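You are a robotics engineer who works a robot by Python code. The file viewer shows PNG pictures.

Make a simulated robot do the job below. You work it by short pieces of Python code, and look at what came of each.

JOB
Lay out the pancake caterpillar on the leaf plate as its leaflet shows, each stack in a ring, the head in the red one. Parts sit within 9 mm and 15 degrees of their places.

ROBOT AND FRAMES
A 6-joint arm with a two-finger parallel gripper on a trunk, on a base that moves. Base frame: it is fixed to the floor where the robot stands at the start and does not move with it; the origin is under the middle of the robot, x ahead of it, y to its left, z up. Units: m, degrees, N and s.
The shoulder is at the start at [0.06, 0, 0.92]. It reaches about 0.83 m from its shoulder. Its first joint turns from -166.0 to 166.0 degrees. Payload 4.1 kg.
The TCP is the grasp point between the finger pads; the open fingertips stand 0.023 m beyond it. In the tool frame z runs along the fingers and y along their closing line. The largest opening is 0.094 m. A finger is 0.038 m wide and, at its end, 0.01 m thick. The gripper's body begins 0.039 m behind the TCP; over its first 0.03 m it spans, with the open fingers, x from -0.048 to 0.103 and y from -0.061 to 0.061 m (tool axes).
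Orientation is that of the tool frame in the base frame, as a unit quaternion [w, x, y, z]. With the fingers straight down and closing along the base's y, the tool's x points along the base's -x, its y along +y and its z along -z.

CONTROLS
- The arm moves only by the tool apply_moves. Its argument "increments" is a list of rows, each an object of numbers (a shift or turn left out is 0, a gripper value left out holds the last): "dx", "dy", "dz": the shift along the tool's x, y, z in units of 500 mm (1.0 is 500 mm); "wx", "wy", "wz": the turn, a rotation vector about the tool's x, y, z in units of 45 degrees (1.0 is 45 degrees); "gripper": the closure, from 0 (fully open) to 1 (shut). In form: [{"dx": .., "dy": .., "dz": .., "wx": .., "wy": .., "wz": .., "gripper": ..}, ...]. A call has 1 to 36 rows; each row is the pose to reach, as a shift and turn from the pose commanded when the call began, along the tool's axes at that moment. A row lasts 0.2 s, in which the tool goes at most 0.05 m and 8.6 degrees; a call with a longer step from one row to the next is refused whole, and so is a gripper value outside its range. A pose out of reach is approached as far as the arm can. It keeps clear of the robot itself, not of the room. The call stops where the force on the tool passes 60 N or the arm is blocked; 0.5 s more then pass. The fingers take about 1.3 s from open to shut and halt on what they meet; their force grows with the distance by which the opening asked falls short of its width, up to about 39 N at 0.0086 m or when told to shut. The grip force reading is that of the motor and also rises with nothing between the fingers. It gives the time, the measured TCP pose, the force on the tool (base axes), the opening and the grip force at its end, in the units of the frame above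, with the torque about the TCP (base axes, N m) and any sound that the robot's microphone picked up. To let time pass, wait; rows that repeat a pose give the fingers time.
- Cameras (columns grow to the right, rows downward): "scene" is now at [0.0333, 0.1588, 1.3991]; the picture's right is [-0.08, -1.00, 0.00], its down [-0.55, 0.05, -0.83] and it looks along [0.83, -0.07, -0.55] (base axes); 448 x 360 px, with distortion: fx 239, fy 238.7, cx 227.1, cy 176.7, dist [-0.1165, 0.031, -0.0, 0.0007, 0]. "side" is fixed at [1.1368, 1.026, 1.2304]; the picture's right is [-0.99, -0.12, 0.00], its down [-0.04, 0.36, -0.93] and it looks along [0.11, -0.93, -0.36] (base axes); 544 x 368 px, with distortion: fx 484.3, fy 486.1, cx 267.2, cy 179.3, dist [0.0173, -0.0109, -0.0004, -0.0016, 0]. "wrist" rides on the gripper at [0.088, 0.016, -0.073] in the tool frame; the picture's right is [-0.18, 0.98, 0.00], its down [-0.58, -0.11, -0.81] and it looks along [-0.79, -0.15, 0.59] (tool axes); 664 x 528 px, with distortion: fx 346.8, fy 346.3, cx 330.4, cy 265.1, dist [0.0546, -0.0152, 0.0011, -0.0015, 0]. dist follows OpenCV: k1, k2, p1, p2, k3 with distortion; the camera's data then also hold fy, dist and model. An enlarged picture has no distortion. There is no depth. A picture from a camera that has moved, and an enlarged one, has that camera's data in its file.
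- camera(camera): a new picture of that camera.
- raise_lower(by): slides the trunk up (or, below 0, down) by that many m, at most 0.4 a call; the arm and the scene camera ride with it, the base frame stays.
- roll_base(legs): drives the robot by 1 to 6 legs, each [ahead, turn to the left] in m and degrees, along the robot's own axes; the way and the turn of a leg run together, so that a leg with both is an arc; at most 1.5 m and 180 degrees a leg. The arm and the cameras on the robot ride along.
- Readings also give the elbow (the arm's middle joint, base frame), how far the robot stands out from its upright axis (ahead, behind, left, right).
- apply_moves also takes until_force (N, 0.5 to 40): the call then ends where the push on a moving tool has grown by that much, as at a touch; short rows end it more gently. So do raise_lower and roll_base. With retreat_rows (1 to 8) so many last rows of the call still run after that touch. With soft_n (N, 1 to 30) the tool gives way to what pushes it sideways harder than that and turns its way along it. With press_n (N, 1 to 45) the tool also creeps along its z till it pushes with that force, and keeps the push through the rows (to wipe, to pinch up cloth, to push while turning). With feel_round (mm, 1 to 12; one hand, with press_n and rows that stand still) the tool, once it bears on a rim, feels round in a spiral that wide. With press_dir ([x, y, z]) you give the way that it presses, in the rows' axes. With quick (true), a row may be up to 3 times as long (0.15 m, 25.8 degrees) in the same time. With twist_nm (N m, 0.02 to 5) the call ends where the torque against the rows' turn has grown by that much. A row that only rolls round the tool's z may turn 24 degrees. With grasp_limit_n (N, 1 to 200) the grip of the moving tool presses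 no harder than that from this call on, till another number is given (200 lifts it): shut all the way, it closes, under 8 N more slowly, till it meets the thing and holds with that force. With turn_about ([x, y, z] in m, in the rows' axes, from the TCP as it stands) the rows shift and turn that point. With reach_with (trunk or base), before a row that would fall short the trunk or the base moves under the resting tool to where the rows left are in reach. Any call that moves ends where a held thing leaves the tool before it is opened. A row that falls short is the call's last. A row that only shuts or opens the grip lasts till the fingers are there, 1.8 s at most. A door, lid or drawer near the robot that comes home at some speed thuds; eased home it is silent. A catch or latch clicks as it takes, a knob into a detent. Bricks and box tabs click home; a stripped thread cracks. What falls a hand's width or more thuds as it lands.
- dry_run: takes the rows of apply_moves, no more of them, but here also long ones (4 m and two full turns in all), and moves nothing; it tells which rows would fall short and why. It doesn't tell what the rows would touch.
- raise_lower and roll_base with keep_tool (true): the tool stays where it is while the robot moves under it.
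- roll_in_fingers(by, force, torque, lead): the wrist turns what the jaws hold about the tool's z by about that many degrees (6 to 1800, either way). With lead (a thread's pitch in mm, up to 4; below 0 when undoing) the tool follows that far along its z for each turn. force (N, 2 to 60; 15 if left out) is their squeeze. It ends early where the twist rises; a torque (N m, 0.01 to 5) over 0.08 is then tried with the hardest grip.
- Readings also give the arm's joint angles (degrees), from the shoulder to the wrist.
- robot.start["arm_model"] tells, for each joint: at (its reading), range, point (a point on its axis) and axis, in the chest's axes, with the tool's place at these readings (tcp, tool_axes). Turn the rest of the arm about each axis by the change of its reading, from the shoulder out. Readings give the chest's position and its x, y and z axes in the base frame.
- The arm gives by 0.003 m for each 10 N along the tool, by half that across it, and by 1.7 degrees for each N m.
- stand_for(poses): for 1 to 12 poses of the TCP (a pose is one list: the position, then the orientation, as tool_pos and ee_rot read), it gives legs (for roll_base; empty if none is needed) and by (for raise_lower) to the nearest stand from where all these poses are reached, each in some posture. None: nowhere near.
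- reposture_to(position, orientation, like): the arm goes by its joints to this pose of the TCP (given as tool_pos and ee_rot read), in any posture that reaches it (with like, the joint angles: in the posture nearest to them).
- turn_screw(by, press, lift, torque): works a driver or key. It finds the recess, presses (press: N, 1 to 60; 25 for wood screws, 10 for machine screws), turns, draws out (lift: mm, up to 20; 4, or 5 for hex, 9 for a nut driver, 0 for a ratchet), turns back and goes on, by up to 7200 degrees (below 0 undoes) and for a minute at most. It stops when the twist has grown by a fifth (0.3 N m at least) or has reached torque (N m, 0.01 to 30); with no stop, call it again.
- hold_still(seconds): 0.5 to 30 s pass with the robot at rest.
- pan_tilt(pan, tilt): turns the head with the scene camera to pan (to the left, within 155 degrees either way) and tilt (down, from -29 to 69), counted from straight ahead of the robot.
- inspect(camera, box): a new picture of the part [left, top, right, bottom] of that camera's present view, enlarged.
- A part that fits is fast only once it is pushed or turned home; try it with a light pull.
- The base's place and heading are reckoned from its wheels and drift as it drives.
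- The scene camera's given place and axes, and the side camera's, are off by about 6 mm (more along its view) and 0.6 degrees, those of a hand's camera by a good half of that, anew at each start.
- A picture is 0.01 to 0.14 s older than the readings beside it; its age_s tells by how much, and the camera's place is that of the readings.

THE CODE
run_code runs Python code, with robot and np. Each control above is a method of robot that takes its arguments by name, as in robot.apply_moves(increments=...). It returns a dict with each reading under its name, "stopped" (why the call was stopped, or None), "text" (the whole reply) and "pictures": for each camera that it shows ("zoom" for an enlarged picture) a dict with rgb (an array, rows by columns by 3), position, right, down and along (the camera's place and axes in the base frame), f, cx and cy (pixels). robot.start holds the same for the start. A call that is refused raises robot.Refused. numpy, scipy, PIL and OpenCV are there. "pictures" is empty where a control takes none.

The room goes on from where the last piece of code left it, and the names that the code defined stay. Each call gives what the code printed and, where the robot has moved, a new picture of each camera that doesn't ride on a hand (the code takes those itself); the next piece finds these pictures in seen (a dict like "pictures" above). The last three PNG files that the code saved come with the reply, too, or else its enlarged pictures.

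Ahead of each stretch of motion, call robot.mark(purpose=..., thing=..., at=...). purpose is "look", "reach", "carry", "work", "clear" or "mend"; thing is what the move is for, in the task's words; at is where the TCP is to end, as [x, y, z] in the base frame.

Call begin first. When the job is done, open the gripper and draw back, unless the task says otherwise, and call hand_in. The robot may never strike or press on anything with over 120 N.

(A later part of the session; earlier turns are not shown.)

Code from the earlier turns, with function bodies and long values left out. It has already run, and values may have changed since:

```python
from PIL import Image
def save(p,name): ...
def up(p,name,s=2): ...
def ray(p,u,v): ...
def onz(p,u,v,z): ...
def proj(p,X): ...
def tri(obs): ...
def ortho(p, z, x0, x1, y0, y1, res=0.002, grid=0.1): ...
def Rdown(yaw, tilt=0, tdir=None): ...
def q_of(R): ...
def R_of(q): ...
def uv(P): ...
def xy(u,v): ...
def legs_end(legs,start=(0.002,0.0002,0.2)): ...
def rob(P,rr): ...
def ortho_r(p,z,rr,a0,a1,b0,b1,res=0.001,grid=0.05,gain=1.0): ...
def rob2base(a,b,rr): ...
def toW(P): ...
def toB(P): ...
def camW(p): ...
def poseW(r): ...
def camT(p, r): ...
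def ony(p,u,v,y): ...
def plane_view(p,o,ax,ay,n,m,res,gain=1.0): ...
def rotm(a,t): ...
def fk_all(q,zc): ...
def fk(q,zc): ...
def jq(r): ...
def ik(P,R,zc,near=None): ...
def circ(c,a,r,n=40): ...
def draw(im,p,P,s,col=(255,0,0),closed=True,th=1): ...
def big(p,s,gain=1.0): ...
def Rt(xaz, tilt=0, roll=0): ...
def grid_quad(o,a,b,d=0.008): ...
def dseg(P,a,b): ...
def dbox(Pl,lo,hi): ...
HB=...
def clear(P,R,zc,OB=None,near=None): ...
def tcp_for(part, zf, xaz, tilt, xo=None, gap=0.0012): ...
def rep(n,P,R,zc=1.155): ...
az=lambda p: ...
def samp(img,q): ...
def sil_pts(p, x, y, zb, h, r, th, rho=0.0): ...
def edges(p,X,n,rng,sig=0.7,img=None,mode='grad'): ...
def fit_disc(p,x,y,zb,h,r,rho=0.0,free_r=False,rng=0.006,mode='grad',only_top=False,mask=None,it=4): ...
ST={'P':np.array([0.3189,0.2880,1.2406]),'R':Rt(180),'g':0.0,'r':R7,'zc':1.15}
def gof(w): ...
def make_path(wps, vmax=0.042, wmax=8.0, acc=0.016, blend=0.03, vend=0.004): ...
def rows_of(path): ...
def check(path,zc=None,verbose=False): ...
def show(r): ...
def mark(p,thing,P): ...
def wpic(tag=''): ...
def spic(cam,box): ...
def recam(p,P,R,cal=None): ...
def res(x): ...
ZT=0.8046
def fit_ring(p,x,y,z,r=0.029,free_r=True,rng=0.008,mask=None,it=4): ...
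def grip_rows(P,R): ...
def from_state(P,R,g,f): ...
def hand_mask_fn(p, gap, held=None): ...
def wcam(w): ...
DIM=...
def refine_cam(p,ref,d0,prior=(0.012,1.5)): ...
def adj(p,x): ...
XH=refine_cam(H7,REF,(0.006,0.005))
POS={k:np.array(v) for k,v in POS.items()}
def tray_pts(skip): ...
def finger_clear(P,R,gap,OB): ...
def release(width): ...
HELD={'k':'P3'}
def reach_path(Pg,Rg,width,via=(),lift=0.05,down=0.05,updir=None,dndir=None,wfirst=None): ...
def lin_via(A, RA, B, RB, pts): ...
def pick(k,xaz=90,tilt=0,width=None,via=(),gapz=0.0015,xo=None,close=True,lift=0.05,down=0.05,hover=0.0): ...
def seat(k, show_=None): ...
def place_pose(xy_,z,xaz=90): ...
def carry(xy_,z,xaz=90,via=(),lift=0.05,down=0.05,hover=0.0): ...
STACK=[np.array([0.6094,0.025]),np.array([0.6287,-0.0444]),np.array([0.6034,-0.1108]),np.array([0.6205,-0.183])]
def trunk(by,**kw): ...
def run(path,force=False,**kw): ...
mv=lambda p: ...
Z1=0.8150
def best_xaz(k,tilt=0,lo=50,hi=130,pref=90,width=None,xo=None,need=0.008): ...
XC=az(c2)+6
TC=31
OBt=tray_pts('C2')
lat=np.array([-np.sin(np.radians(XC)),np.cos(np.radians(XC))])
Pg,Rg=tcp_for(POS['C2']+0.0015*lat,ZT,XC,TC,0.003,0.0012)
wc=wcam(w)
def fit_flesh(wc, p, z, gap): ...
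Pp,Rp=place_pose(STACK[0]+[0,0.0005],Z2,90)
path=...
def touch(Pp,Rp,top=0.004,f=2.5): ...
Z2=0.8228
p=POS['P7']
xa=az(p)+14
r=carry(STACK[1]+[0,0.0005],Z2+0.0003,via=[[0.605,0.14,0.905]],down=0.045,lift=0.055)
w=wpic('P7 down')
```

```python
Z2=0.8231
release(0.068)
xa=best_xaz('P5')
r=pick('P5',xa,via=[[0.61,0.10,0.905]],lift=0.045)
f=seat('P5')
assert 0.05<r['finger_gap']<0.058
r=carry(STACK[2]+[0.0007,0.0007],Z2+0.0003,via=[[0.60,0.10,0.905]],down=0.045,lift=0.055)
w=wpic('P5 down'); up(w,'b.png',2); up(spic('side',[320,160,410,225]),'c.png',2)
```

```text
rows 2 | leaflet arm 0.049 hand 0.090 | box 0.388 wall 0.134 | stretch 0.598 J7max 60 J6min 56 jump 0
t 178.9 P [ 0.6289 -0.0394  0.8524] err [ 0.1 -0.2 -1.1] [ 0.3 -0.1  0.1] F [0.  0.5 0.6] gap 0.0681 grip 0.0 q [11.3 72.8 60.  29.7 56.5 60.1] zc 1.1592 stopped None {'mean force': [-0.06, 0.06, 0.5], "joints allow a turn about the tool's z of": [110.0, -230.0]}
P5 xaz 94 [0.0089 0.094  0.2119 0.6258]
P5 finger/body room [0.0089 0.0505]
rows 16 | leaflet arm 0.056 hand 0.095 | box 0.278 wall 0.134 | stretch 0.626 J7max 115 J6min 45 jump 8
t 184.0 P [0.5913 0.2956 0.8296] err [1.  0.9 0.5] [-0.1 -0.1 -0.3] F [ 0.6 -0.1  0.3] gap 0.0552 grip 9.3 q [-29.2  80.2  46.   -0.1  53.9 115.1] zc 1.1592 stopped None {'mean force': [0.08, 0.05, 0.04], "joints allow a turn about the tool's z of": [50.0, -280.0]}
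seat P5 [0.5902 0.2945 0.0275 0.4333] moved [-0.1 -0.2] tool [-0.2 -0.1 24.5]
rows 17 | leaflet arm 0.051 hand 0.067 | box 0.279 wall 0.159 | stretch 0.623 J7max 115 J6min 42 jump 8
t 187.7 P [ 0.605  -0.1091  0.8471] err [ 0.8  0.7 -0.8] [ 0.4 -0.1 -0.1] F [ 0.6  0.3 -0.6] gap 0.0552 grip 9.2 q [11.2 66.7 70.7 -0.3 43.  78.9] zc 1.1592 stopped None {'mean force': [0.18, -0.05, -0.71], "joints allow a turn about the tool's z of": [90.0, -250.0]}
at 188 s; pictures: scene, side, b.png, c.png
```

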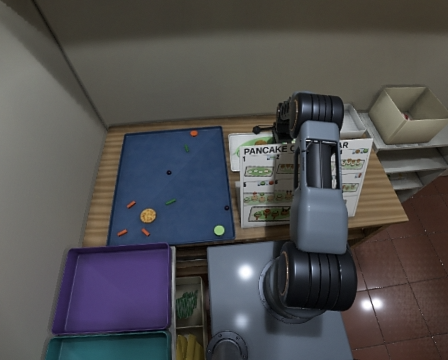

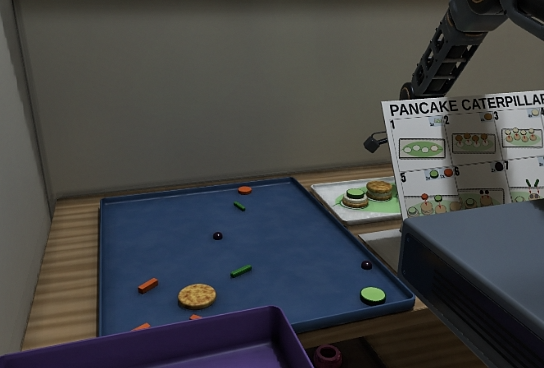

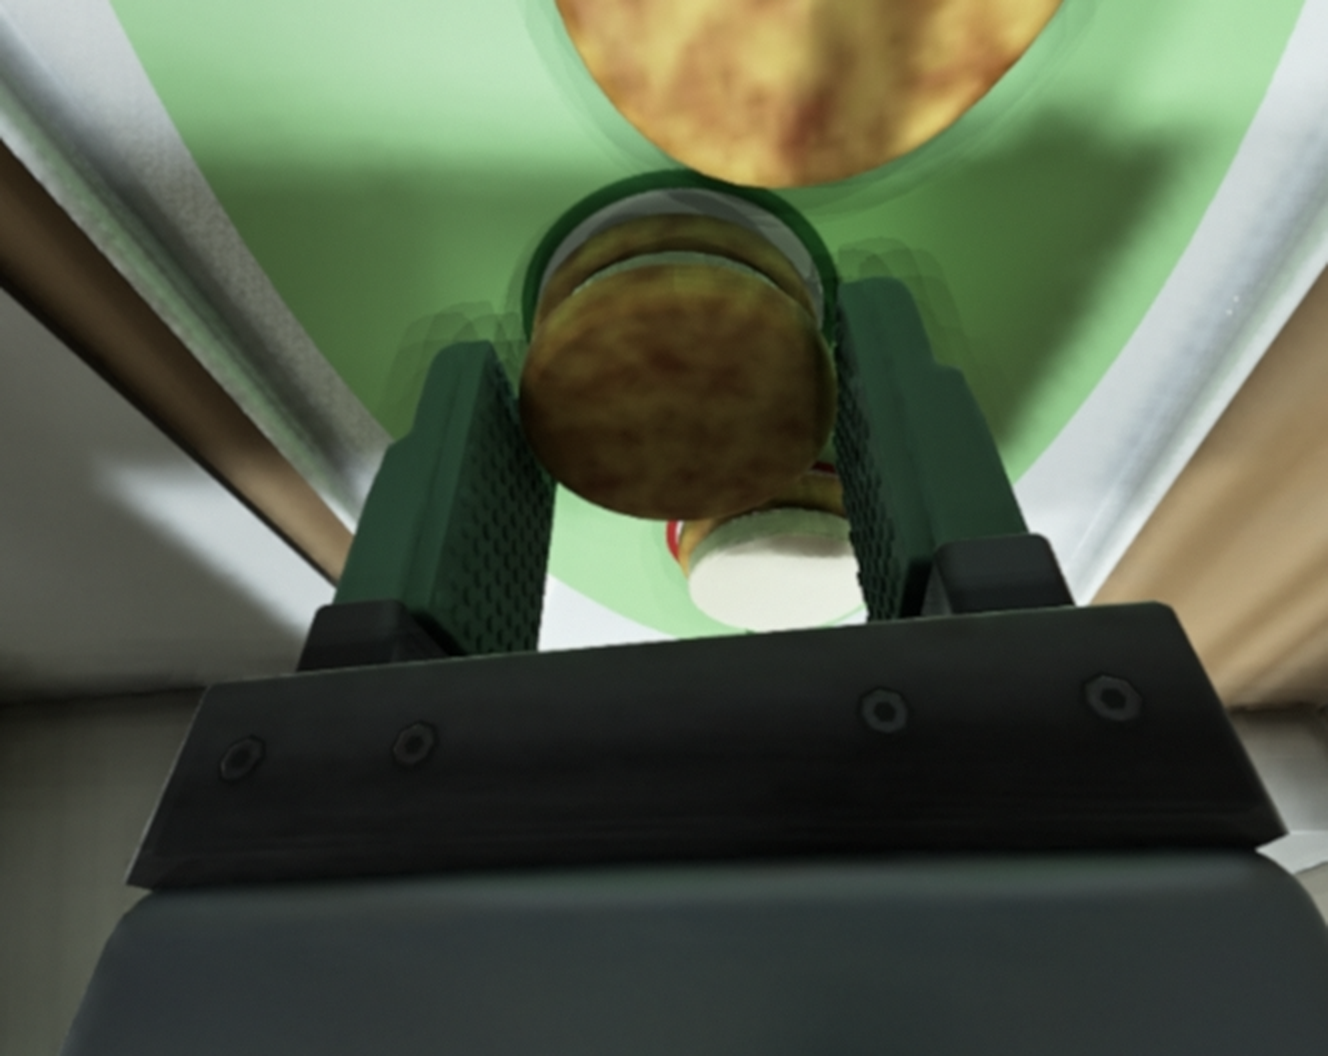

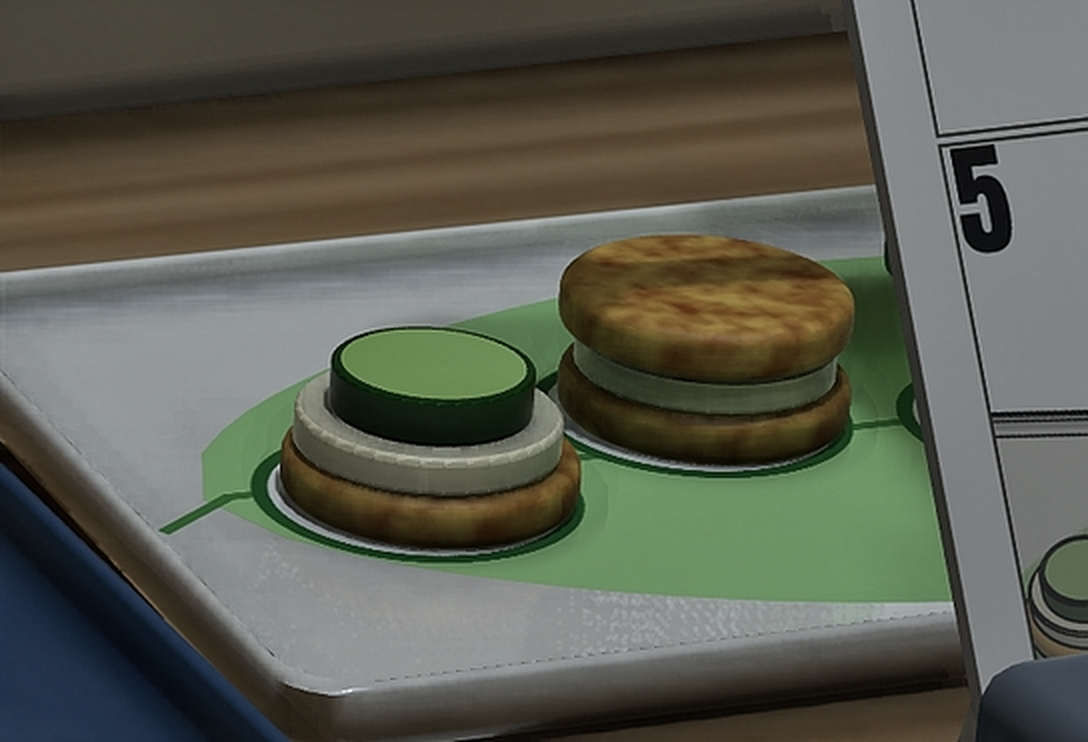

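```python
release(0.068)
xa=best_xaz('P6')
r=pick('P6',xa,via=[[0.60,0.03,0.90],[0.55,0.19,0.895]],lift=0.045)
f=seat('P6')
assert 0.05<r['finger_gap']<0.058
r=carry(STACK[3]+[0.0,-0.0007],Z2+0.0001,via=[[0.55,0.19,0.895],[0.605,0.02,0.90]],down=0.045,lift=0.055)
w=wpic('P6 down'); up(w,'b.png',2)
Z3=Z2+0.010
k=POS['K']; OBt=tray_pts('K')
for t in (36,38,40):
    for off in (3,4,5,7):
        P_,R_=tcp_for(k,ZT,az(k)+off,t,0.003); q,d,a,h=clear(P_,R_,ST['zc']); print(t,off,np.round(finger_clear(P_,R_,0.043,OBt),4),round(a,3),round(d,3),np.round(q))
for t in (36,38,40):
    for xa in (70,80,90): rep('K place t%d x%d'%(t,xa),*tcp_for(STACK[1],Z3,xa,t,0.003),ST['zc'])
```

```text
rows 2 | leaflet arm 0.051 hand 0.067 | box 0.388 wall 0.159 | stretch 0.571 J7max 79 J6min 42 jump 1
t 188.7 P [ 0.605  -0.1091  0.8469] err [ 0.8  0.7 -1. ] [ 0.4 -0.1 -0.1] F [-0.5  0.1  0.1] gap 0.0681 grip 0.0 q [11.2 66.7 70.7 -0.3 43.  78.9] zc 1.1592 stopped None {'mean force': [0.17, -0.15, 0.0], "joints allow a turn about the tool's z of": [90.0, -250.0]}
P6 xaz 116 [0.009  0.2561 0.2528 0.5311]
P6 finger/body room [0.009  0.0545]
rows 22 | leaflet arm 0.058 hand 0.072 | box 0.038 wall 0.115 | stretch 0.568 J7max 118 J6min 33 jump 5
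t 195.2 P [0.3603 0.4106 0.8298] err [0.3 0.1 0.7] [0.2 0.1 0.2] F [0.4 0.7 0.2] gap 0.0551 grip 9.9 q [-53.8  62.9  83.7   0.5  33.5 117.6] zc 1.1592 stopped None {'mean force': [0.06, 0.16, 0.08], "joints allow a turn about the tool's z of": [50.0, -290.0]}
seat P6 [0.3611 0.4089 0.0275 0.4556] moved [ 1.1 -1.6] tool [-1.9  0.2 24.5]
rows 23 | leaflet arm 0.046 hand 0.082 | box 0.043 wall 0.115 | stretch 0.604 J7max 118 J6min 34 jump 5
t 199.9 P [ 0.6197 -0.1817  0.8471] err [-0.5  0.1 -0.6] [ 0.3  0.1 -0.3] F [-0.1  0.2  1.4] gap 0.0551 grip 9.1 q [17.9 73.  57.2  0.  50.  71.9] zc 1.1592 stopped None {'mean force': [0.03, -0.03, 0.37], "joints allow a turn about the tool's z of": [100.0, -240.0]}
36 3 [0.0008 0.0253] 0.016 0.64 [-19.  88.  35.   6.  21. 172.]
36 4 [0.0004 0.0253] 0.015 0.641 [-19.  88.  35.   8.  21. 169.]
36 5 [0.0001 0.0253] 0.014 0.641 [-19.  88.  35.  10.  21. 166.]
36 7 [0.     0.0253] 0.012 0.641 [-18.  88.  35.  13.  22. 161.]
38 3 [0.0013 0.0232] 0.019 0.636 [-19.  87.  39.   8.  17. 170.]
38 4 [0.0011 0.0232] 0.018 0.636 [-19.  87.  39.  10.  17. 167.]
38 5 [0.0008 0.0232] 0.017 0.636 [-18.  87.  39.  13.  17. 163.]
38 7 [0.0001 0.0232] 0.015 0.637 [-18.  87.  39.  17.  18. 157.]
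40 3 [0.0018 0.0211] 0.021 0.631 [-19.  85.  42.  11.  13. 167.]
40 4 [0.0017 0.0211] 0.02 0.632 [-19.  85.  42.  14.  13. 163.]
40 5 [0.0014 0.0211] 0.019 0.632 [-18.  85.  42.  17.  13. 159.]
40 7 [0.0007 0.0211] 0.017 0.632 [-18.  86.  42.  23.  14. 151.]
K place t36 x70 d=0.572 arm 0.036 hand 0.090 q=[15 69 70 50 50 58]
K place t36 x80 d=0.590 arm 0.040 hand 0.094 q=[15 72 64 44 57 56]
K place t36 x90 d=0.607 arm 0.040 hand 0.093 q=[15 75 56 39 65 53]
K place t38 x70 d=0.573 arm 0.033 hand 0.089 q=[16 69 70 52 51 56]
K place t38 x80 d=0.591 arm 0.037 hand 0.094 q=[16 73 63 46 59 55]
K place t38 x90 d=0.610 arm 0.037 hand 0.093 q=[15 76 55 40 67 52]
K place t40 x70 d=0.573 arm 0.030 hand 0.087 q=[16 70 70 54 52 55]
K place t40 x80 d=0.593 arm 0.034 hand 0.094 q=[16 73 62 47 60 53]
K place t40 x90 d=0.612 arm 0.033 hand 0.093 q=[16 77 53 42 68 52]
at 200 s; pictures: scene, side, b.png
```

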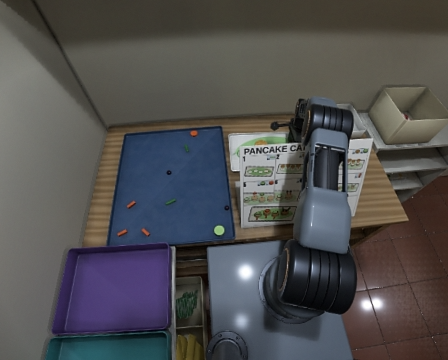

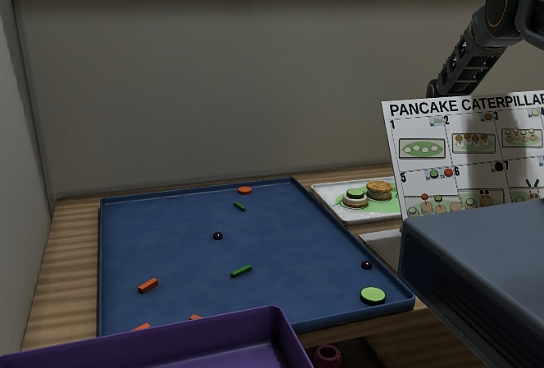

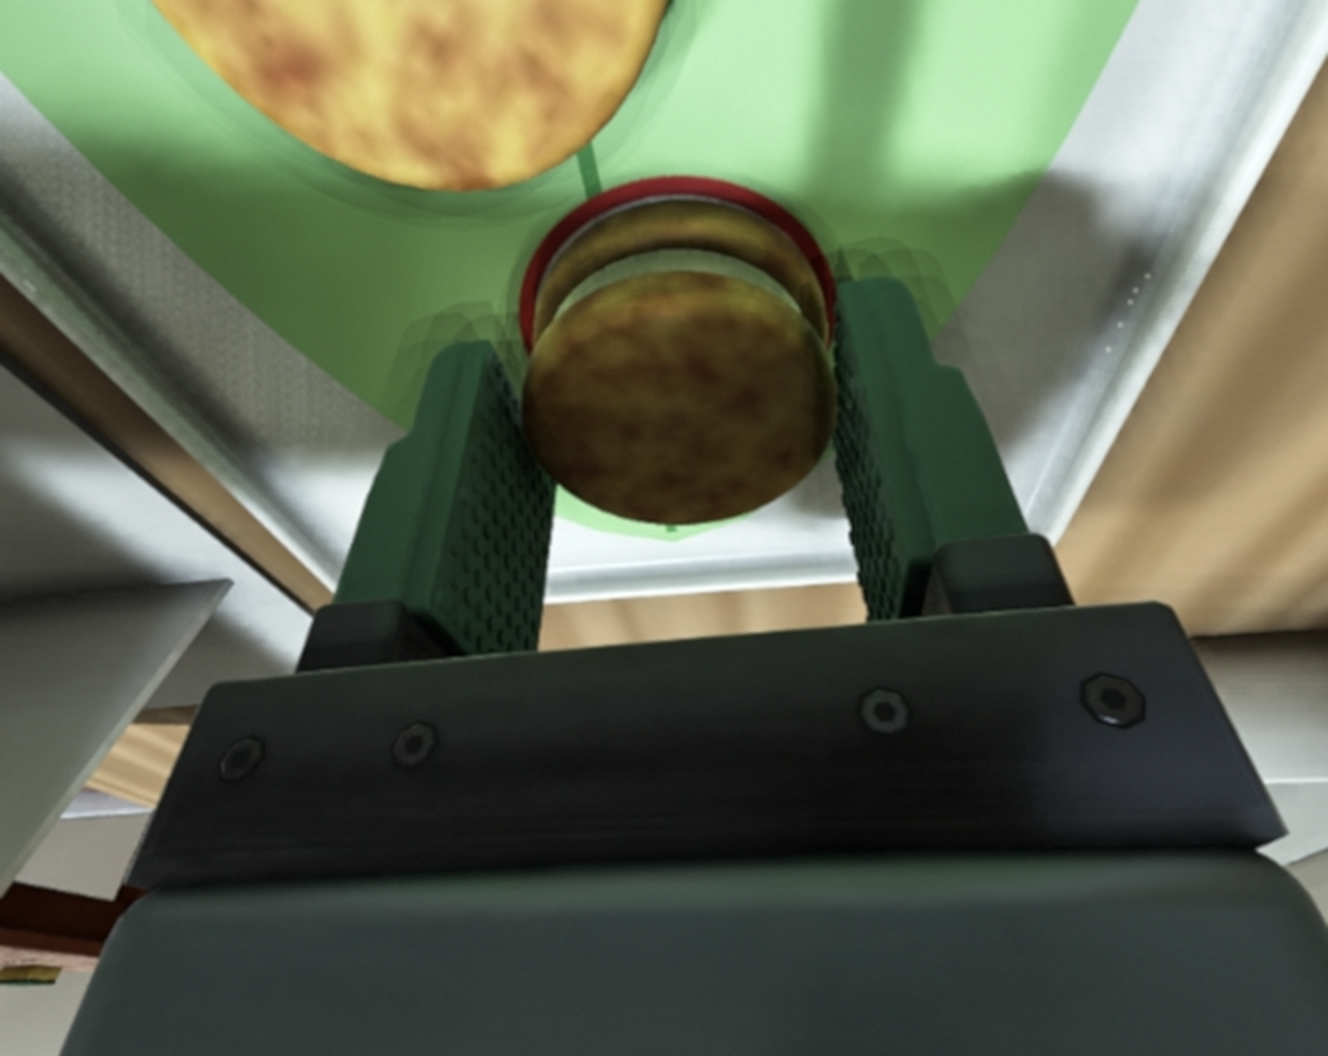

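```python
release(0.068)
XK=az(k)+4.5; TK=41
Pg,Rg=tcp_for(k,ZT,XK,TK,0.003)
path=make_path([(ST['P']+[0,0,0.04],None,None),([0.655,0.0,0.905],Rt(60,14),gof(0.040)),([0.722,0.205,0.89],Rt(31,37),None),(Pg+[0,0,0.028],Rg,None)],blend=0.04)
check(path,verbose=True)
mark('reach','carrot slice',Pg); r=run(path)
w=wpic('K hover'); wc=wcam(w); mk=hand_mask_fn(wc,0.040)
for h in (0.008,0.010): print(fit_disc(wc,*k,ZT,h,0.015,0.0005,True,0.005,'blue',mask=mk))
Image.fromarray(ortho(wc,ZT+0.009,0.69,0.79,0.18,0.30,0.00012,0.01)).save('a.png')
up(spic('side',[200,0,504,225]),'c.png',2)
```

```text
rows 2 | leaflet arm 0.046 hand 0.082 | box 0.388 wall 0.143 | stretch 0.604 J7max 72 J6min 50 jump 0
t 201.1 P [ 0.6198 -0.1817  0.8469] err [-0.5  0.1 -0.8] [ 0.3  0.1 -0.3] F [-0.  -0.1 -0.2] gap 0.068 grip 0.0 q [17.9 73.  57.3  0.  50.  71.9] zc 1.1592 stopped None {'mean force': [0.14, 0.04, 0.2], "joints allow a turn about the tool's z of": [100.0, -240.0]}
[ 0.6203 -0.1818  0.8617] [18 71 59  0 50 72] 0.601 0.055 0.087
[ 0.6226 -0.1696  0.8849] [17 68 61  0 51 74] 0.596 0.071 0.098
[ 0.6293 -0.1346  0.8922] [14 66 63  5 51 80] 0.591 0.078 0.105
[ 0.6371 -0.0936  0.8961] [11 65 65  9 49 88] 0.587 0.083 0.113
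[ 0.645  -0.0525  0.9   ] [ 8 64 66 13 48 95] 0.583 0.087 0.123
[ 0.6534 -0.0115  0.9031] [  5  64  67  17  45 102] 0.582 0.090 0.133
[0.6645 0.029  0.9028] [  1  64  67  22  41 107] 0.580 0.088 0.142
[0.6775 0.0688 0.9   ] [ -2  64  67  27  36 111] 0.581 0.084 0.159
[0.6905 0.1086 0.8971] [ -6  66  66  31  30 116] 0.584 0.078 0.172
[0.7035 0.1484 0.8941] [ -9  68  64  35  25 121] 0.590 0.070 0.191
[0.7163 0.1871 0.8903] [-13  71  60  36  19 128] 0.598 0.061 0.221
[0.726  0.2142 0.8814] [-16  74  55  32  15 138] 0.608 0.054 0.248
[0.7325 0.2299 0.8694] [-18  78  51  24  12 150] 0.617 0.047 0.251
[0.7355 0.237  0.8636] [-18  80  48  18  11 158] 0.622 0.042 0.252
rows 14 | leaflet arm 0.042 hand 0.087 | box 0.342 wall 0.031 | stretch 0.622 J7max 158 J6min 11 jump 12
rows 14 | leaflet arm 0.042 hand 0.087 | box 0.342 wall 0.031 | stretch 0.622 J7max 158 J6min 11 jump 12
t 204.8 P [0.7353 0.2387 0.8636] err [-0.1  1.7 -0. ] [ 0.1 -0.2  0.1] F [-0.  -0.3  0.3] gap 0.0455 grip 0.0 q [-18.6  79.8  48.6  18.4  11.4 158.1] zc 1.1592 stopped None {"joints allow a turn about the tool's z of": [10.0, -330.0]}
[0.7389 0.2366 0.0157 1.    ]
[0.7391 0.2366 0.0155 1.    ]
at 205 s; pictures: scene, side, a.png, c.png
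```

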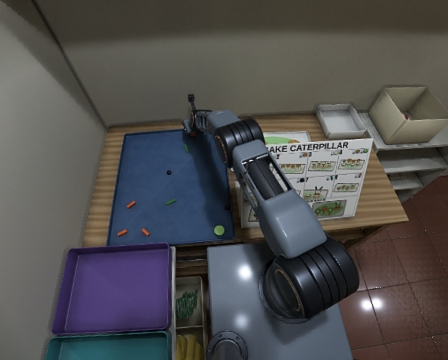

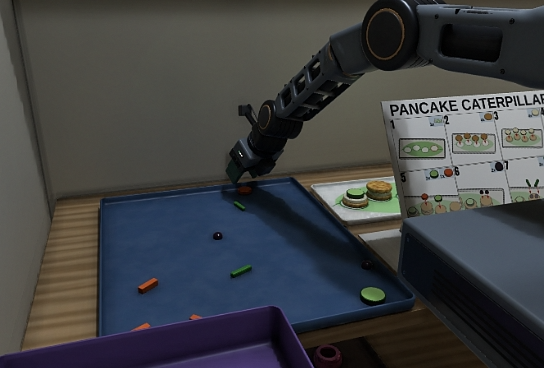

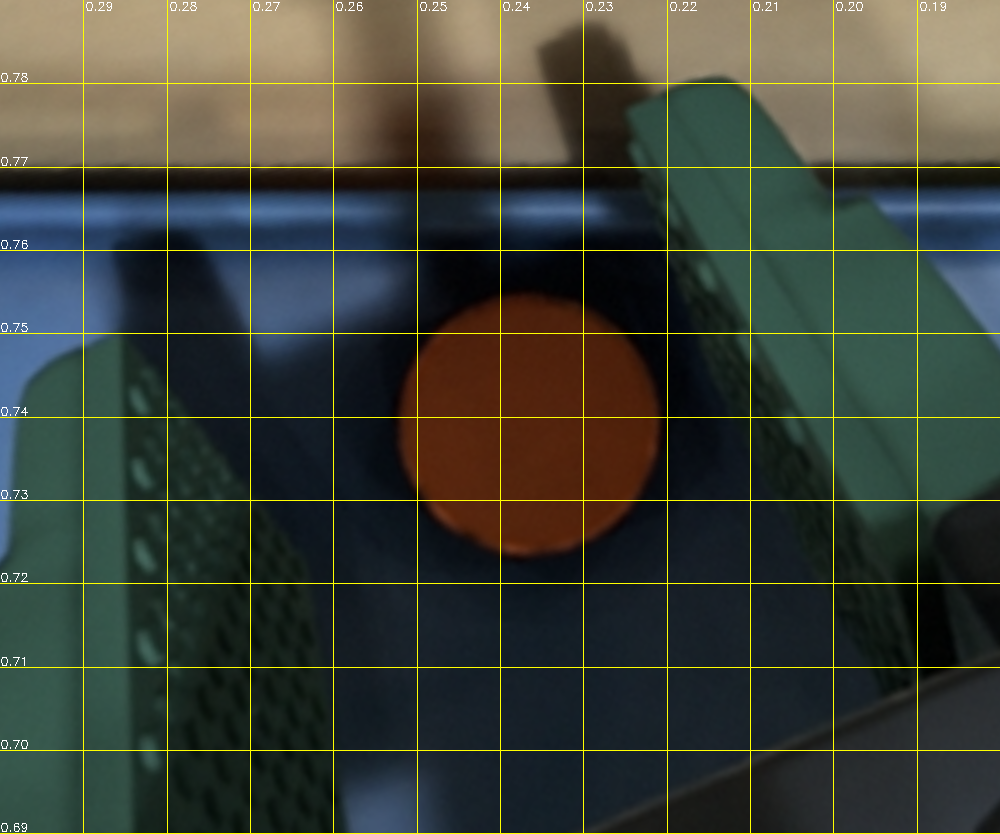

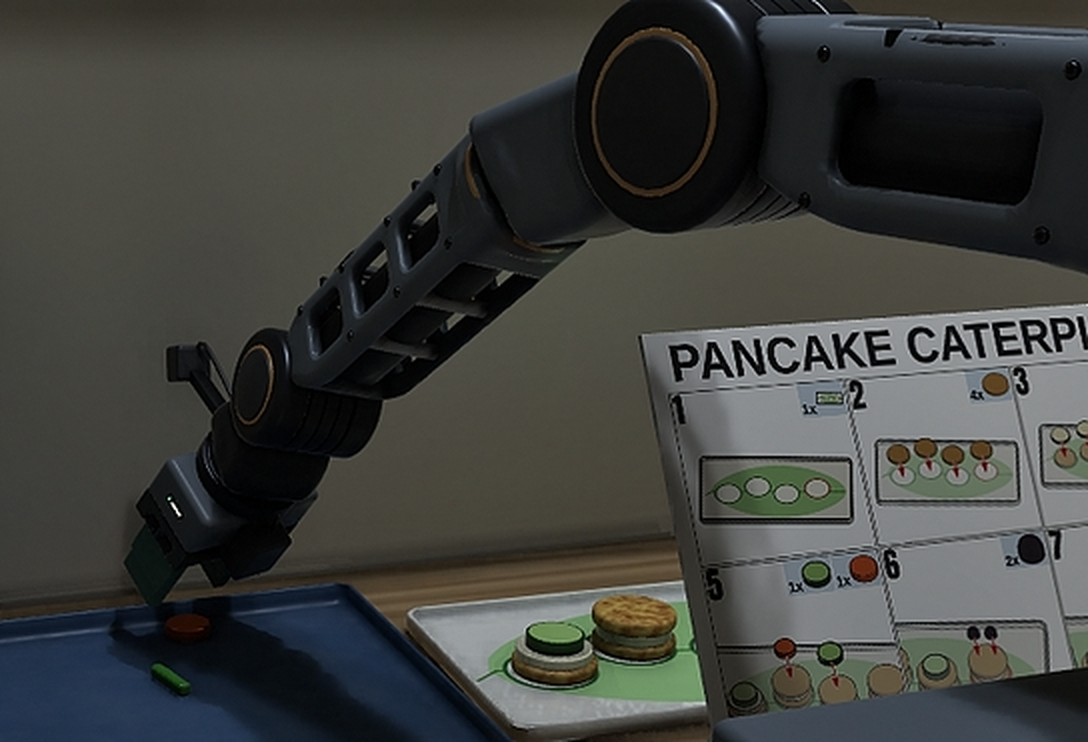

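```python
DIM['K']=(0.009,0.0155,0.0005); POS['K']=np.array([0.739,0.2366]); TRAYO=np.array([-0.0225,-0.0248]); OBt=tray_pts('K')
lat=np.array([-np.sin(np.radians(XK)),np.cos(np.radians(XK))])
Pg,Rg=tcp_for(POS['K']+0.0015*lat,ZT,XK,TK,0.003,0.0012); print(finger_clear(Pg,Rg,0.040,OBt),finger_clear(Pg,Rg,0.0455,OBt))
path=make_path([(Pg+[0,0,0.018],Rg),(Pg,Rg)],blend=0.006,vmax=0.006,vend=0.002)
mark('reach','carrot slice',Pg); r=run(path,until_force=3)
if not r['stopped']:
    r=run([(Pg,Rg,1.0)]*2,grasp_limit_n=8); HELD.update(k='K',tilt=TK)
    f=seat('K','a.png')
up(spic('side',[215,150,285,205]),'c.png',2)
```

```text
(np.float64(0.001805515265861091), np.float64(0.01997354120571294)) (np.float64(0.0012265616166423042), np.float64(0.01997354120571294))
rows 5 | leaflet arm 0.021 hand 0.242 | box 0.322 wall 0.032 | stretch 0.629 J7max 157 J6min 11 jump 1
stopped in row 5: the force on the tool changed by as much as was asked; the commanded pose now lies on the row's line, as far along as the tool got
t 206.8 P [0.7351 0.2372 0.8347] err [ 0.1  0.7 -0.9] [ 0.1 -0.2  0.1] F [-0.1 -0.9  0.8] gap 0.0399 grip 0.1 q [-18.5  84.5  44.3  19.   11.1 157.4] zc 1.1592 stopped stopped in row 5: the force on the tool changed by as much as was asked; the commanded pose now lies on the row's line, as far along as the tool got {"joints allow a turn about the tool's z of": [10.0, -330.0], 'stopped in row 5': "the force on the tool changed by as much as was asked; the commanded pose now lies on the row's line, as far along as the tool got"}
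at 207 s; pictures: scene, side, c.png
```

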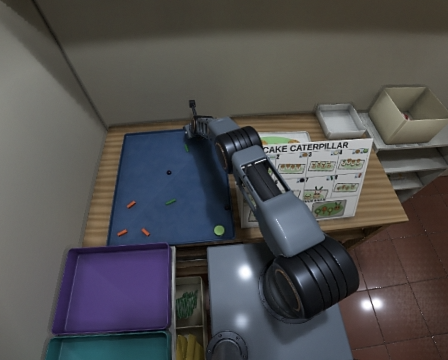

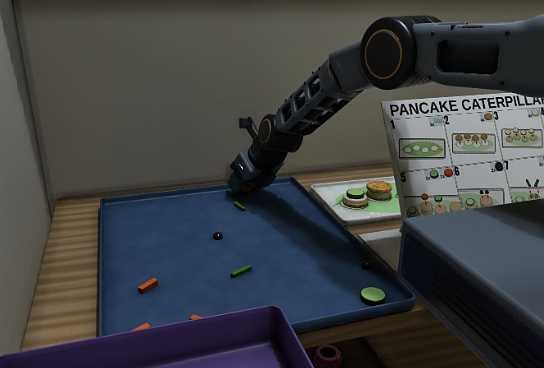

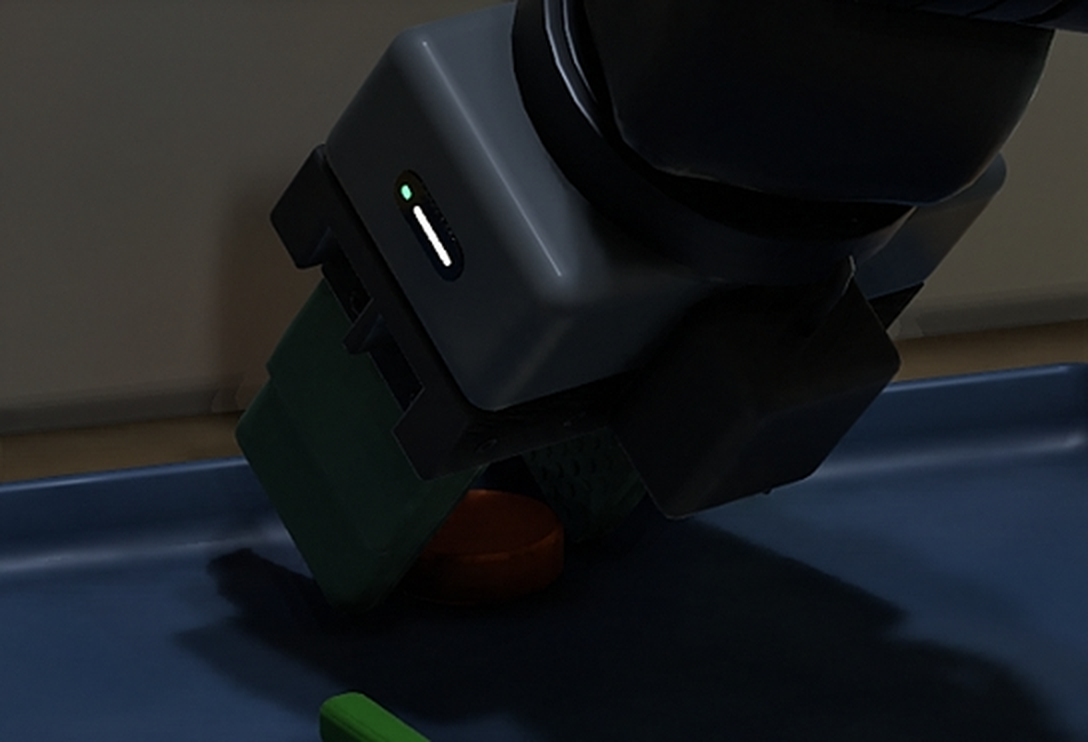

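```python
print(ST['P']-Pg)
Pg=Pg+[0,0,0.0004]
r=run(grip_rows(Pg,Rg),grasp_limit_n=8); HELD.update(k='K',tilt=TK)
f=seat('K','a.png')
assert 0.026<r['finger_gap']<0.033
Pp,Rp=place_pose(STACK[1]+[0,0.0005],Z3,82)
path=make_path([(ST['P']+[0,0,0.05],None,None),([0.695,0.14,0.905],Rt(52,TK),None),(Pp+[0,0,0.035],Rp,None),(Pp+[0,0,0.005],Rp,None)],blend=0.03,vend=0.003)
check(path,verbose=True)
mark('carry','carrot slice',Pp); r=run(path)
r=touch(Pp,Rp); POS.pop('K')
w=wpic('K down'); up(w,'b.png',2); up(spic('side',[320,160,410,225]),'c.png',2)
```

```text
[0. 0. 0.]
rows 3 | leaflet arm 0.021 hand 0.242 | box 0.322 wall 0.032 | stretch 0.629 J7max 157 J6min 11 jump 0
t 208.6 P [0.7347 0.2375 0.8359] err [-0.2  1.  -0.1] [ 0.1 -0.1  0.2] F [ 0.6 -0.5 -0.5] gap 0.0283 grip 6.3 q [-18.5  84.7  43.8  18.4  11.4 158. ] zc 1.1592 stopped None {'mean force': [0.49, -0.3, -0.21], "joints allow a turn about the tool's z of": [10.0, -330.0]}
seat K [0.7378 0.238  0.0155 0.5889] moved [-1.2  1.4] tool [-18.2  -0.3  25.8]
[0.735  0.2365 0.8492] [-18  82  47  19  11 157] 0.625 0.031 0.247
[0.7335 0.2328 0.8766] [-18  77  52  20  11 156] 0.615 0.052 0.253
[0.7257 0.214  0.8902] [-15  73  58  48  13 121] 0.602 0.056 0.243
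[0.7148 0.1878 0.8956] [-12  70  64  63  19  97] 0.590 0.057 0.214
[0.7039 0.1614 0.9007] [-8 68 67 66 26 86] 0.582 0.063 0.191
[0.6926 0.1326 0.9039] [-4 67 69 65 33 78] 0.577 0.066 0.172
[0.6789 0.0945 0.9037] [ 1 66 70 63 39 71] 0.573 0.066 0.147
[0.6653 0.0564 0.9026] [ 5 66 70 59 46 65] 0.573 0.064 0.135
[0.6518 0.0183 0.9014] [ 9 67 69 55 52 61] 0.576 0.061 0.125
[ 0.6389 -0.018   0.9004] [13 68 67 50 59 57] 0.582 0.057 0.116
[ 0.6302 -0.0424  0.8945] [16 70 63 47 63 54] 0.591 0.051 0.107
[ 0.6285 -0.0471  0.8776] [16 72 62 47 63 53] 0.594 0.040 0.099
[ 0.6285 -0.0471  0.8695] [16 74 61 47 63 53] 0.596 0.036 0.096
rows 13 | leaflet arm 0.031 hand 0.096 | box 0.332 wall 0.032 | stretch 0.625 J7max 157 J6min 11 jump 34
rows 13 | leaflet arm 0.031 hand 0.096 | box 0.332 wall 0.032 | stretch 0.625 J7max 157 J6min 11 jump 34
t 211.7 P [ 0.6283 -0.0468  0.8679] err [-0.2  0.4 -1.6] [0.3 0.3 0.3] F [ 0.9 -0.3 -0.3] gap 0.0283 grip 6.3 q [16.3 73.5 60.8 47.  63.  53.2] zc 1.1592 stopped None {"joints allow a turn about the tool's z of": [120.0, -220.0]}
rows 8 | leaflet arm 0.031 hand 0.093 | box 0.388 wall 0.131 | stretch 0.599 J7max 53 J6min 62 jump 0
stopped in row 8: the force on the tool changed by as much as was asked; the commanded pose now lies on the row's line, as far along as the tool got
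t 214.0 P [ 0.6286 -0.0473  0.8633] err [ 0.1 -0.2  0. ] [0.1 0.2 0.4] F [-0.3  0.3  1.1] gap 0.0283 grip 6.1 q [16.4 74.5 59.9 47.  62.9 53.1] zc 1.1592 stopped stopped in row 8: the force on the tool changed by as much as was asked; the commanded pose now lies on the row's line, as far along as the tool got {"joints allow a turn about the tool's z of": [120.0, -220.0], 'stopped in row 8': "the force on the tool changed by as much as was asked; the commanded pose now lies on the row's line, as far along as the tool got"}
touch offset -0.0012234418959435889 -0.0012234418959435889 0.0002475108123841663
at 214 s; pictures: scene, side, a.png, b.png, c.png
```

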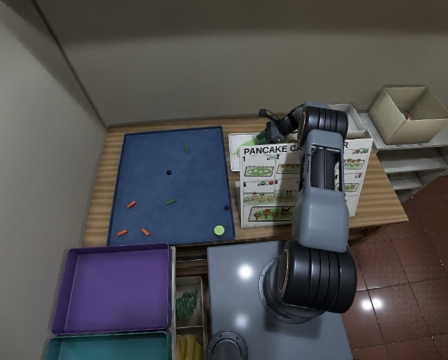

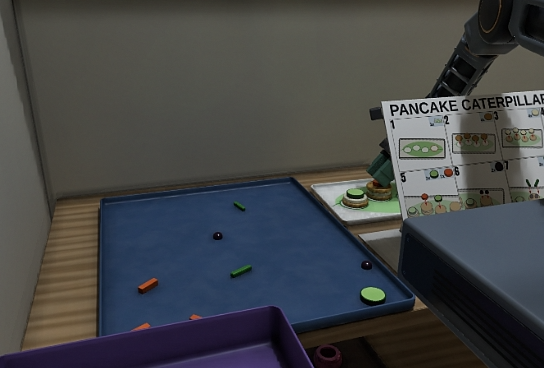

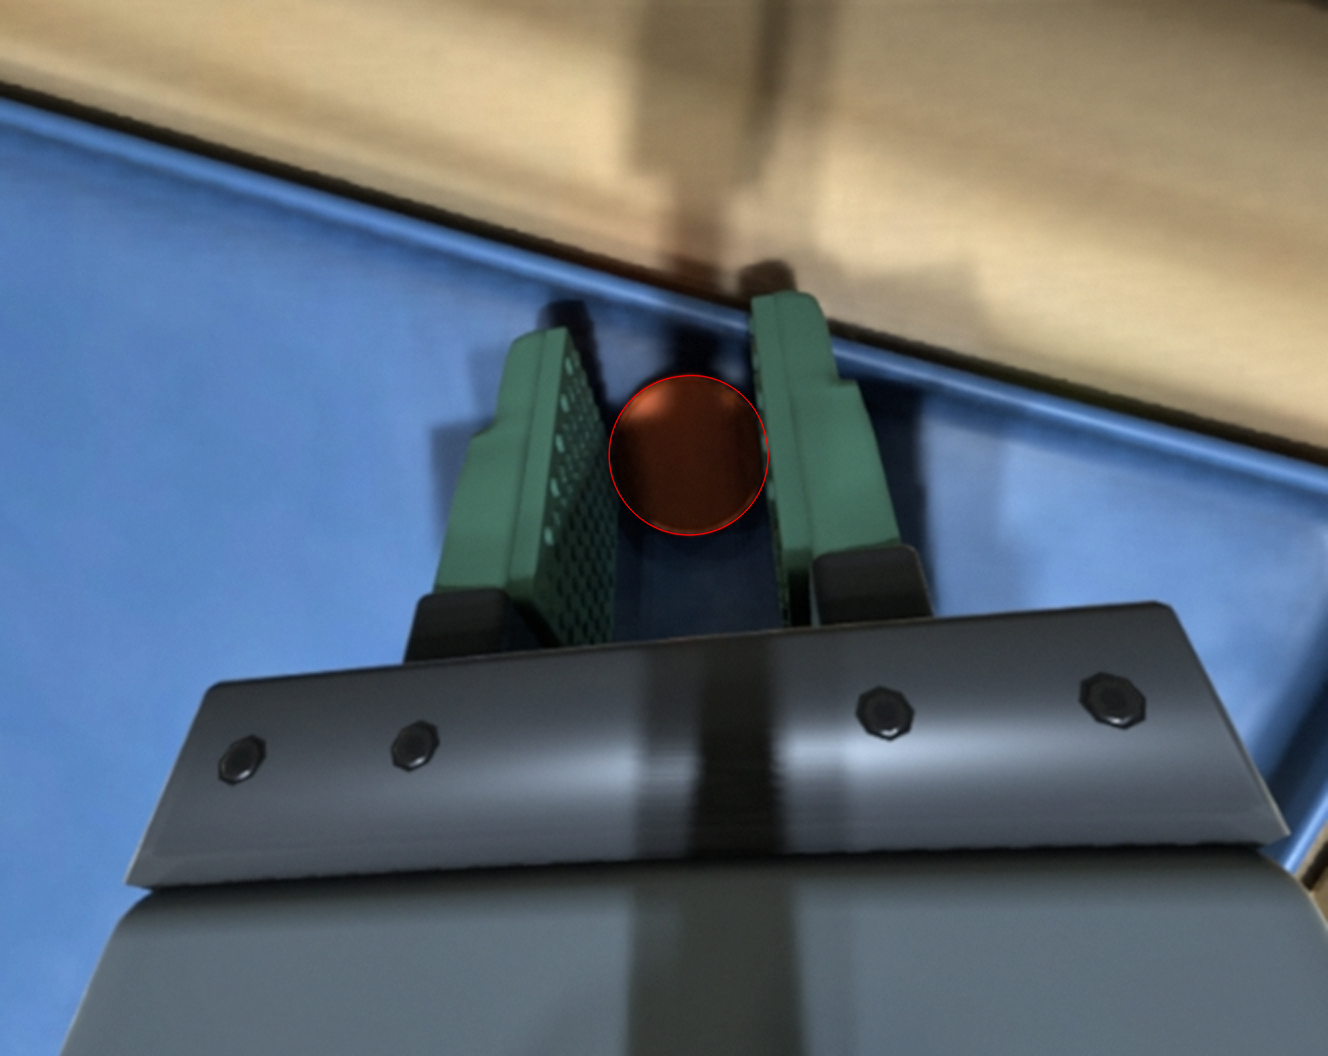

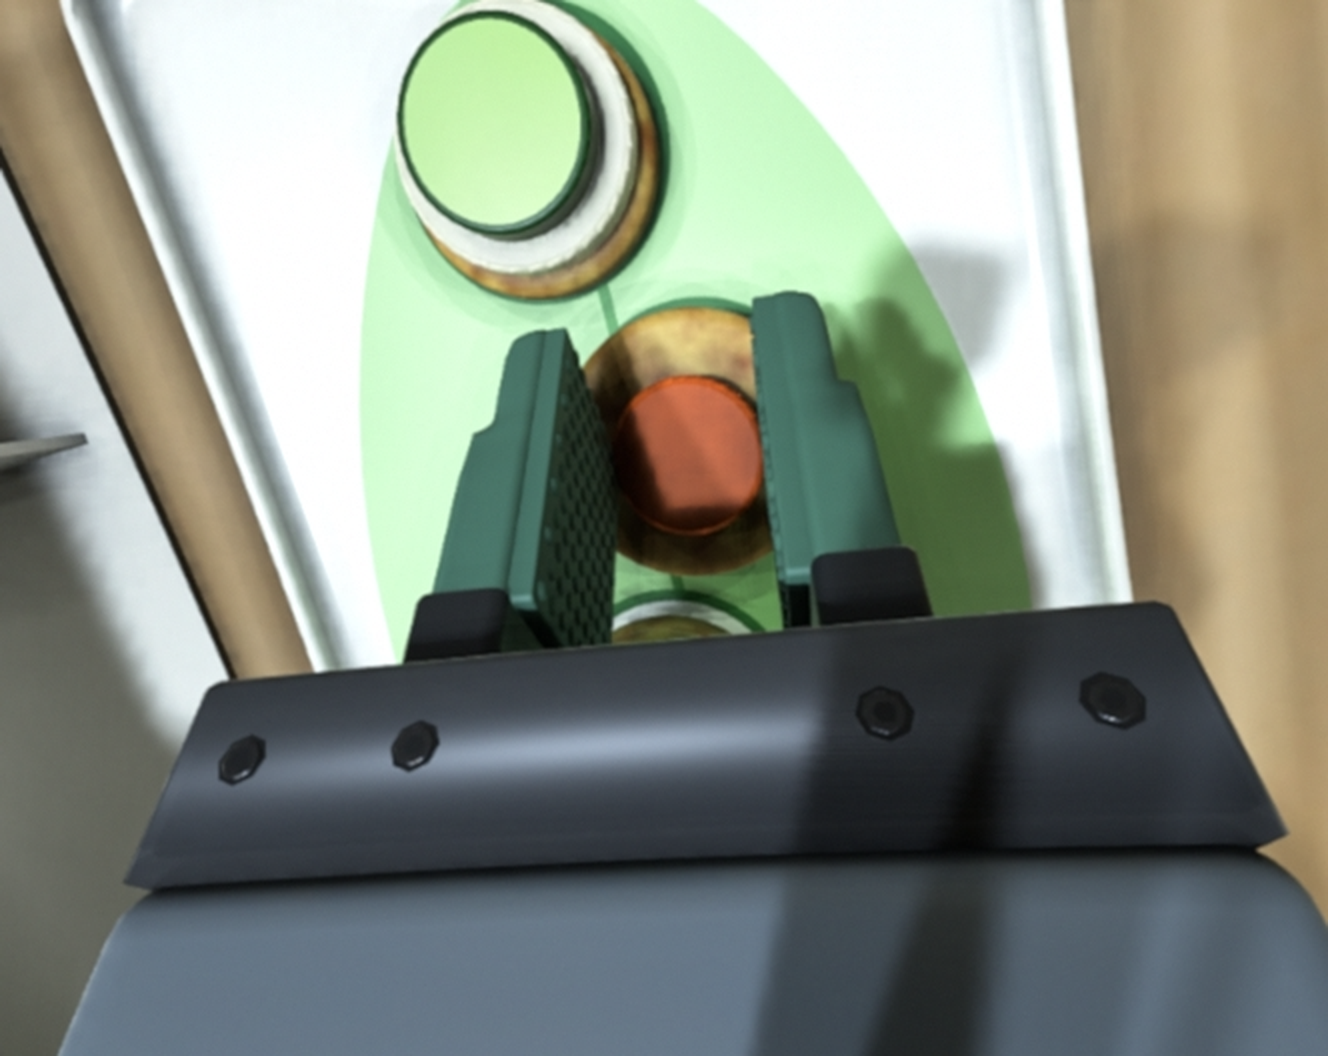

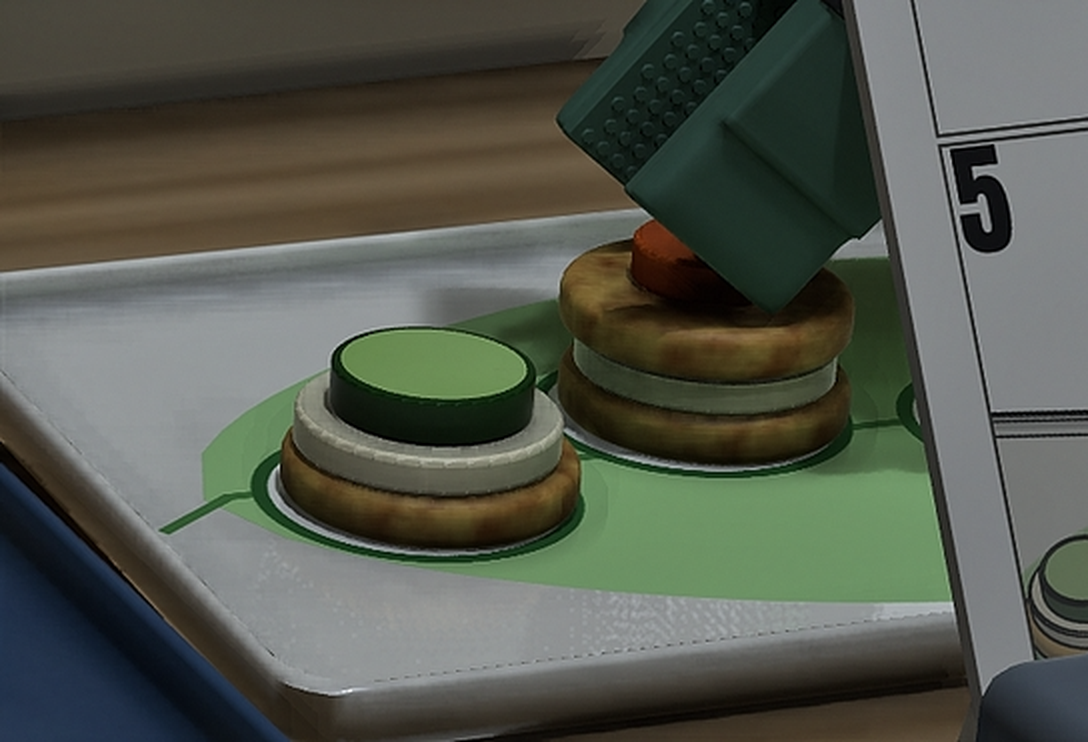

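```python
Z3=0.8329; ST['P']=ST['P']+[0,0,0.0004]
DECK=np.vstack([grid_quad([0.187,-0.2,0.87],[0,0.4,0],[0,0,0.13]),grid_quad([0.187,0.2,0.87],[-0.3,0,0],[0,0,0.13])])
Hn=adj(spic('scene',[195,190,245,245]),XH); print(fit_flesh(Hn,POS['C1'],ZT+0.010,0.037) if False else fit_disc(Hn,*POS['C1'],ZT+0.0099,1e-4,0.0173,0,True,0.005))
Image.fromarray(ortho(Hn,0.8146,0.22,0.42,0.06,0.22,0.0002,0.01)).save('a.png')
POS['C1']=np.array([0.2850,0.1598]); OBt=tray_pts('C1')
for t in (0,-8,-12,-16):
    for xa in (40,46,52,60,70,80,90):
        P_,R_=tcp_for(POS['C1'],ZT,xa,t,None if t==0 else 0.010); q,d,a,h=clear(P_,R_,ST['zc'],near=np.array([0,0,0,0,30,150.]))
        Pl=(DECK-P_)@R_
        print(t,xa,np.round(finger_clear(P_,R_,0.049,OBt),4),'leaf %.3f %.3f deck %.3f'%(a,h,min(dbox(Pl,*b) for b in HB)),np.round(q))
```

```text
[0.2821 0.1591 0.0172 0.9889]
0 40 [0.     0.0506] leaf 0.052 0.012 deck 0.021 [-35.  47. 135.   0.  -2. 175.]
0 46 [0.     0.0508] leaf 0.052 0.015 deck 0.019 [-35.  47. 135.   0.  -2. 169.]
0 52 [0.     0.0508] leaf 0.052 0.016 deck 0.019 [-35.  47. 135.   0.  -2. 163.]
0 60 [0.     0.0508] leaf 0.052 0.011 deck 0.020 [-35.  47. 135.   0.  -2. 155.]
0 70 [0.     0.0508] leaf 0.052 0.007 deck 0.022 [-35.  47. 135.   0.  -2. 145.]
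0 80 [0.     0.0508] leaf 0.052 0.015 deck 0.028 [-35.  47. 135.   0.  -2. 135.]
0 90 [0.     0.0508] leaf 0.052 0.025 deck 0.035 [-35.  47. 135.   0.  -2. 125.]
-8 40 [0.     0.0464] leaf 0.053 0.008 deck 0.021 [-36.  48. 132.  -4.   9. 180.]
-8 46 [0.     0.0482] leaf 0.054 0.012 deck 0.020 [-36.  48. 132.  -9.   9. 179.]
-8 52 [0.     0.0472] leaf 0.054 0.016 deck 0.019 [-36.  48. 132. -15.   9. 179.]
-8 60 [0.     0.0462] leaf 0.055 0.014 deck 0.020 [-37.  48. 132. -22.   8. 179.]
-8 70 [0.     0.0462] leaf 0.056 0.010 deck 0.023 [-38.  48. 132. -32.   8. 179.]
-8 80 [0.     0.0462] leaf 0.057 0.015 deck 0.028 [-38.  47. 133. 137.  -8.   1.]
-8 90 [0.     0.0462] leaf 0.058 0.025 deck 0.035 [-38.  47. 133. 125.  -8.   3.]
-12 40 [0.     0.0442] leaf 0.054 0.008 deck 0.025 [-36.  48. 129.  -3.  15. 179.]
-12 46 [0.     0.0466] leaf 0.056 0.013 deck 0.023 [-37.  48. 129.  -8.  15. 178.]
-12 52 [0.     0.0452] leaf 0.057 0.018 deck 0.022 [-37.  48. 129. -12.  14. 177.]
-12 60 [0.     0.0435] leaf 0.059 0.016 deck 0.022 [-38.  48. 130. -19.  14. 176.]
-12 70 [0.     0.0434] leaf 0.061 0.013 deck 0.024 [-39.  48. 130. -27.  14. 176.]
-12 80 [0.     0.0434] leaf 0.063 0.020 deck 0.029 [-40.  48. 131. -36.  13. 176.]
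-12 90 [0.     0.0434] leaf 0.064 0.030 deck 0.035 [-41.  48. 131. -47.  12. 177.]
-16 40 [0.     0.0421] leaf 0.056 0.009 deck 0.029 [-36.  49. 126.  -3.  21. 179.]
-16 46 [0.     0.0452] leaf 0.058 0.014 deck 0.027 [-37.  49. 126.  -7.  20. 178.]
-16 52 [0.    0.043] leaf 0.060 0.020 deck 0.026 [-38.  49. 127. -11.  20. 177.]
-16 60 [0.     0.0406] leaf 0.063 0.018 deck 0.025 [-39.  49. 127. -17.  20. 176.]
-16 70 [0.     0.0404] leaf 0.066 0.018 deck 0.026 [-40.  49. 128. -25.  19. 175.]
-16 80 [0.     0.0404] leaf 0.068 0.025 deck 0.030 [-41.  49. 128. -33.  18. 174.]
-16 90 [0.     0.0404] leaf 0.071 0.035 deck 0.035 [-43.  49. 130. -43.  17. 175.]
at 214 s; pictures: a.png
```

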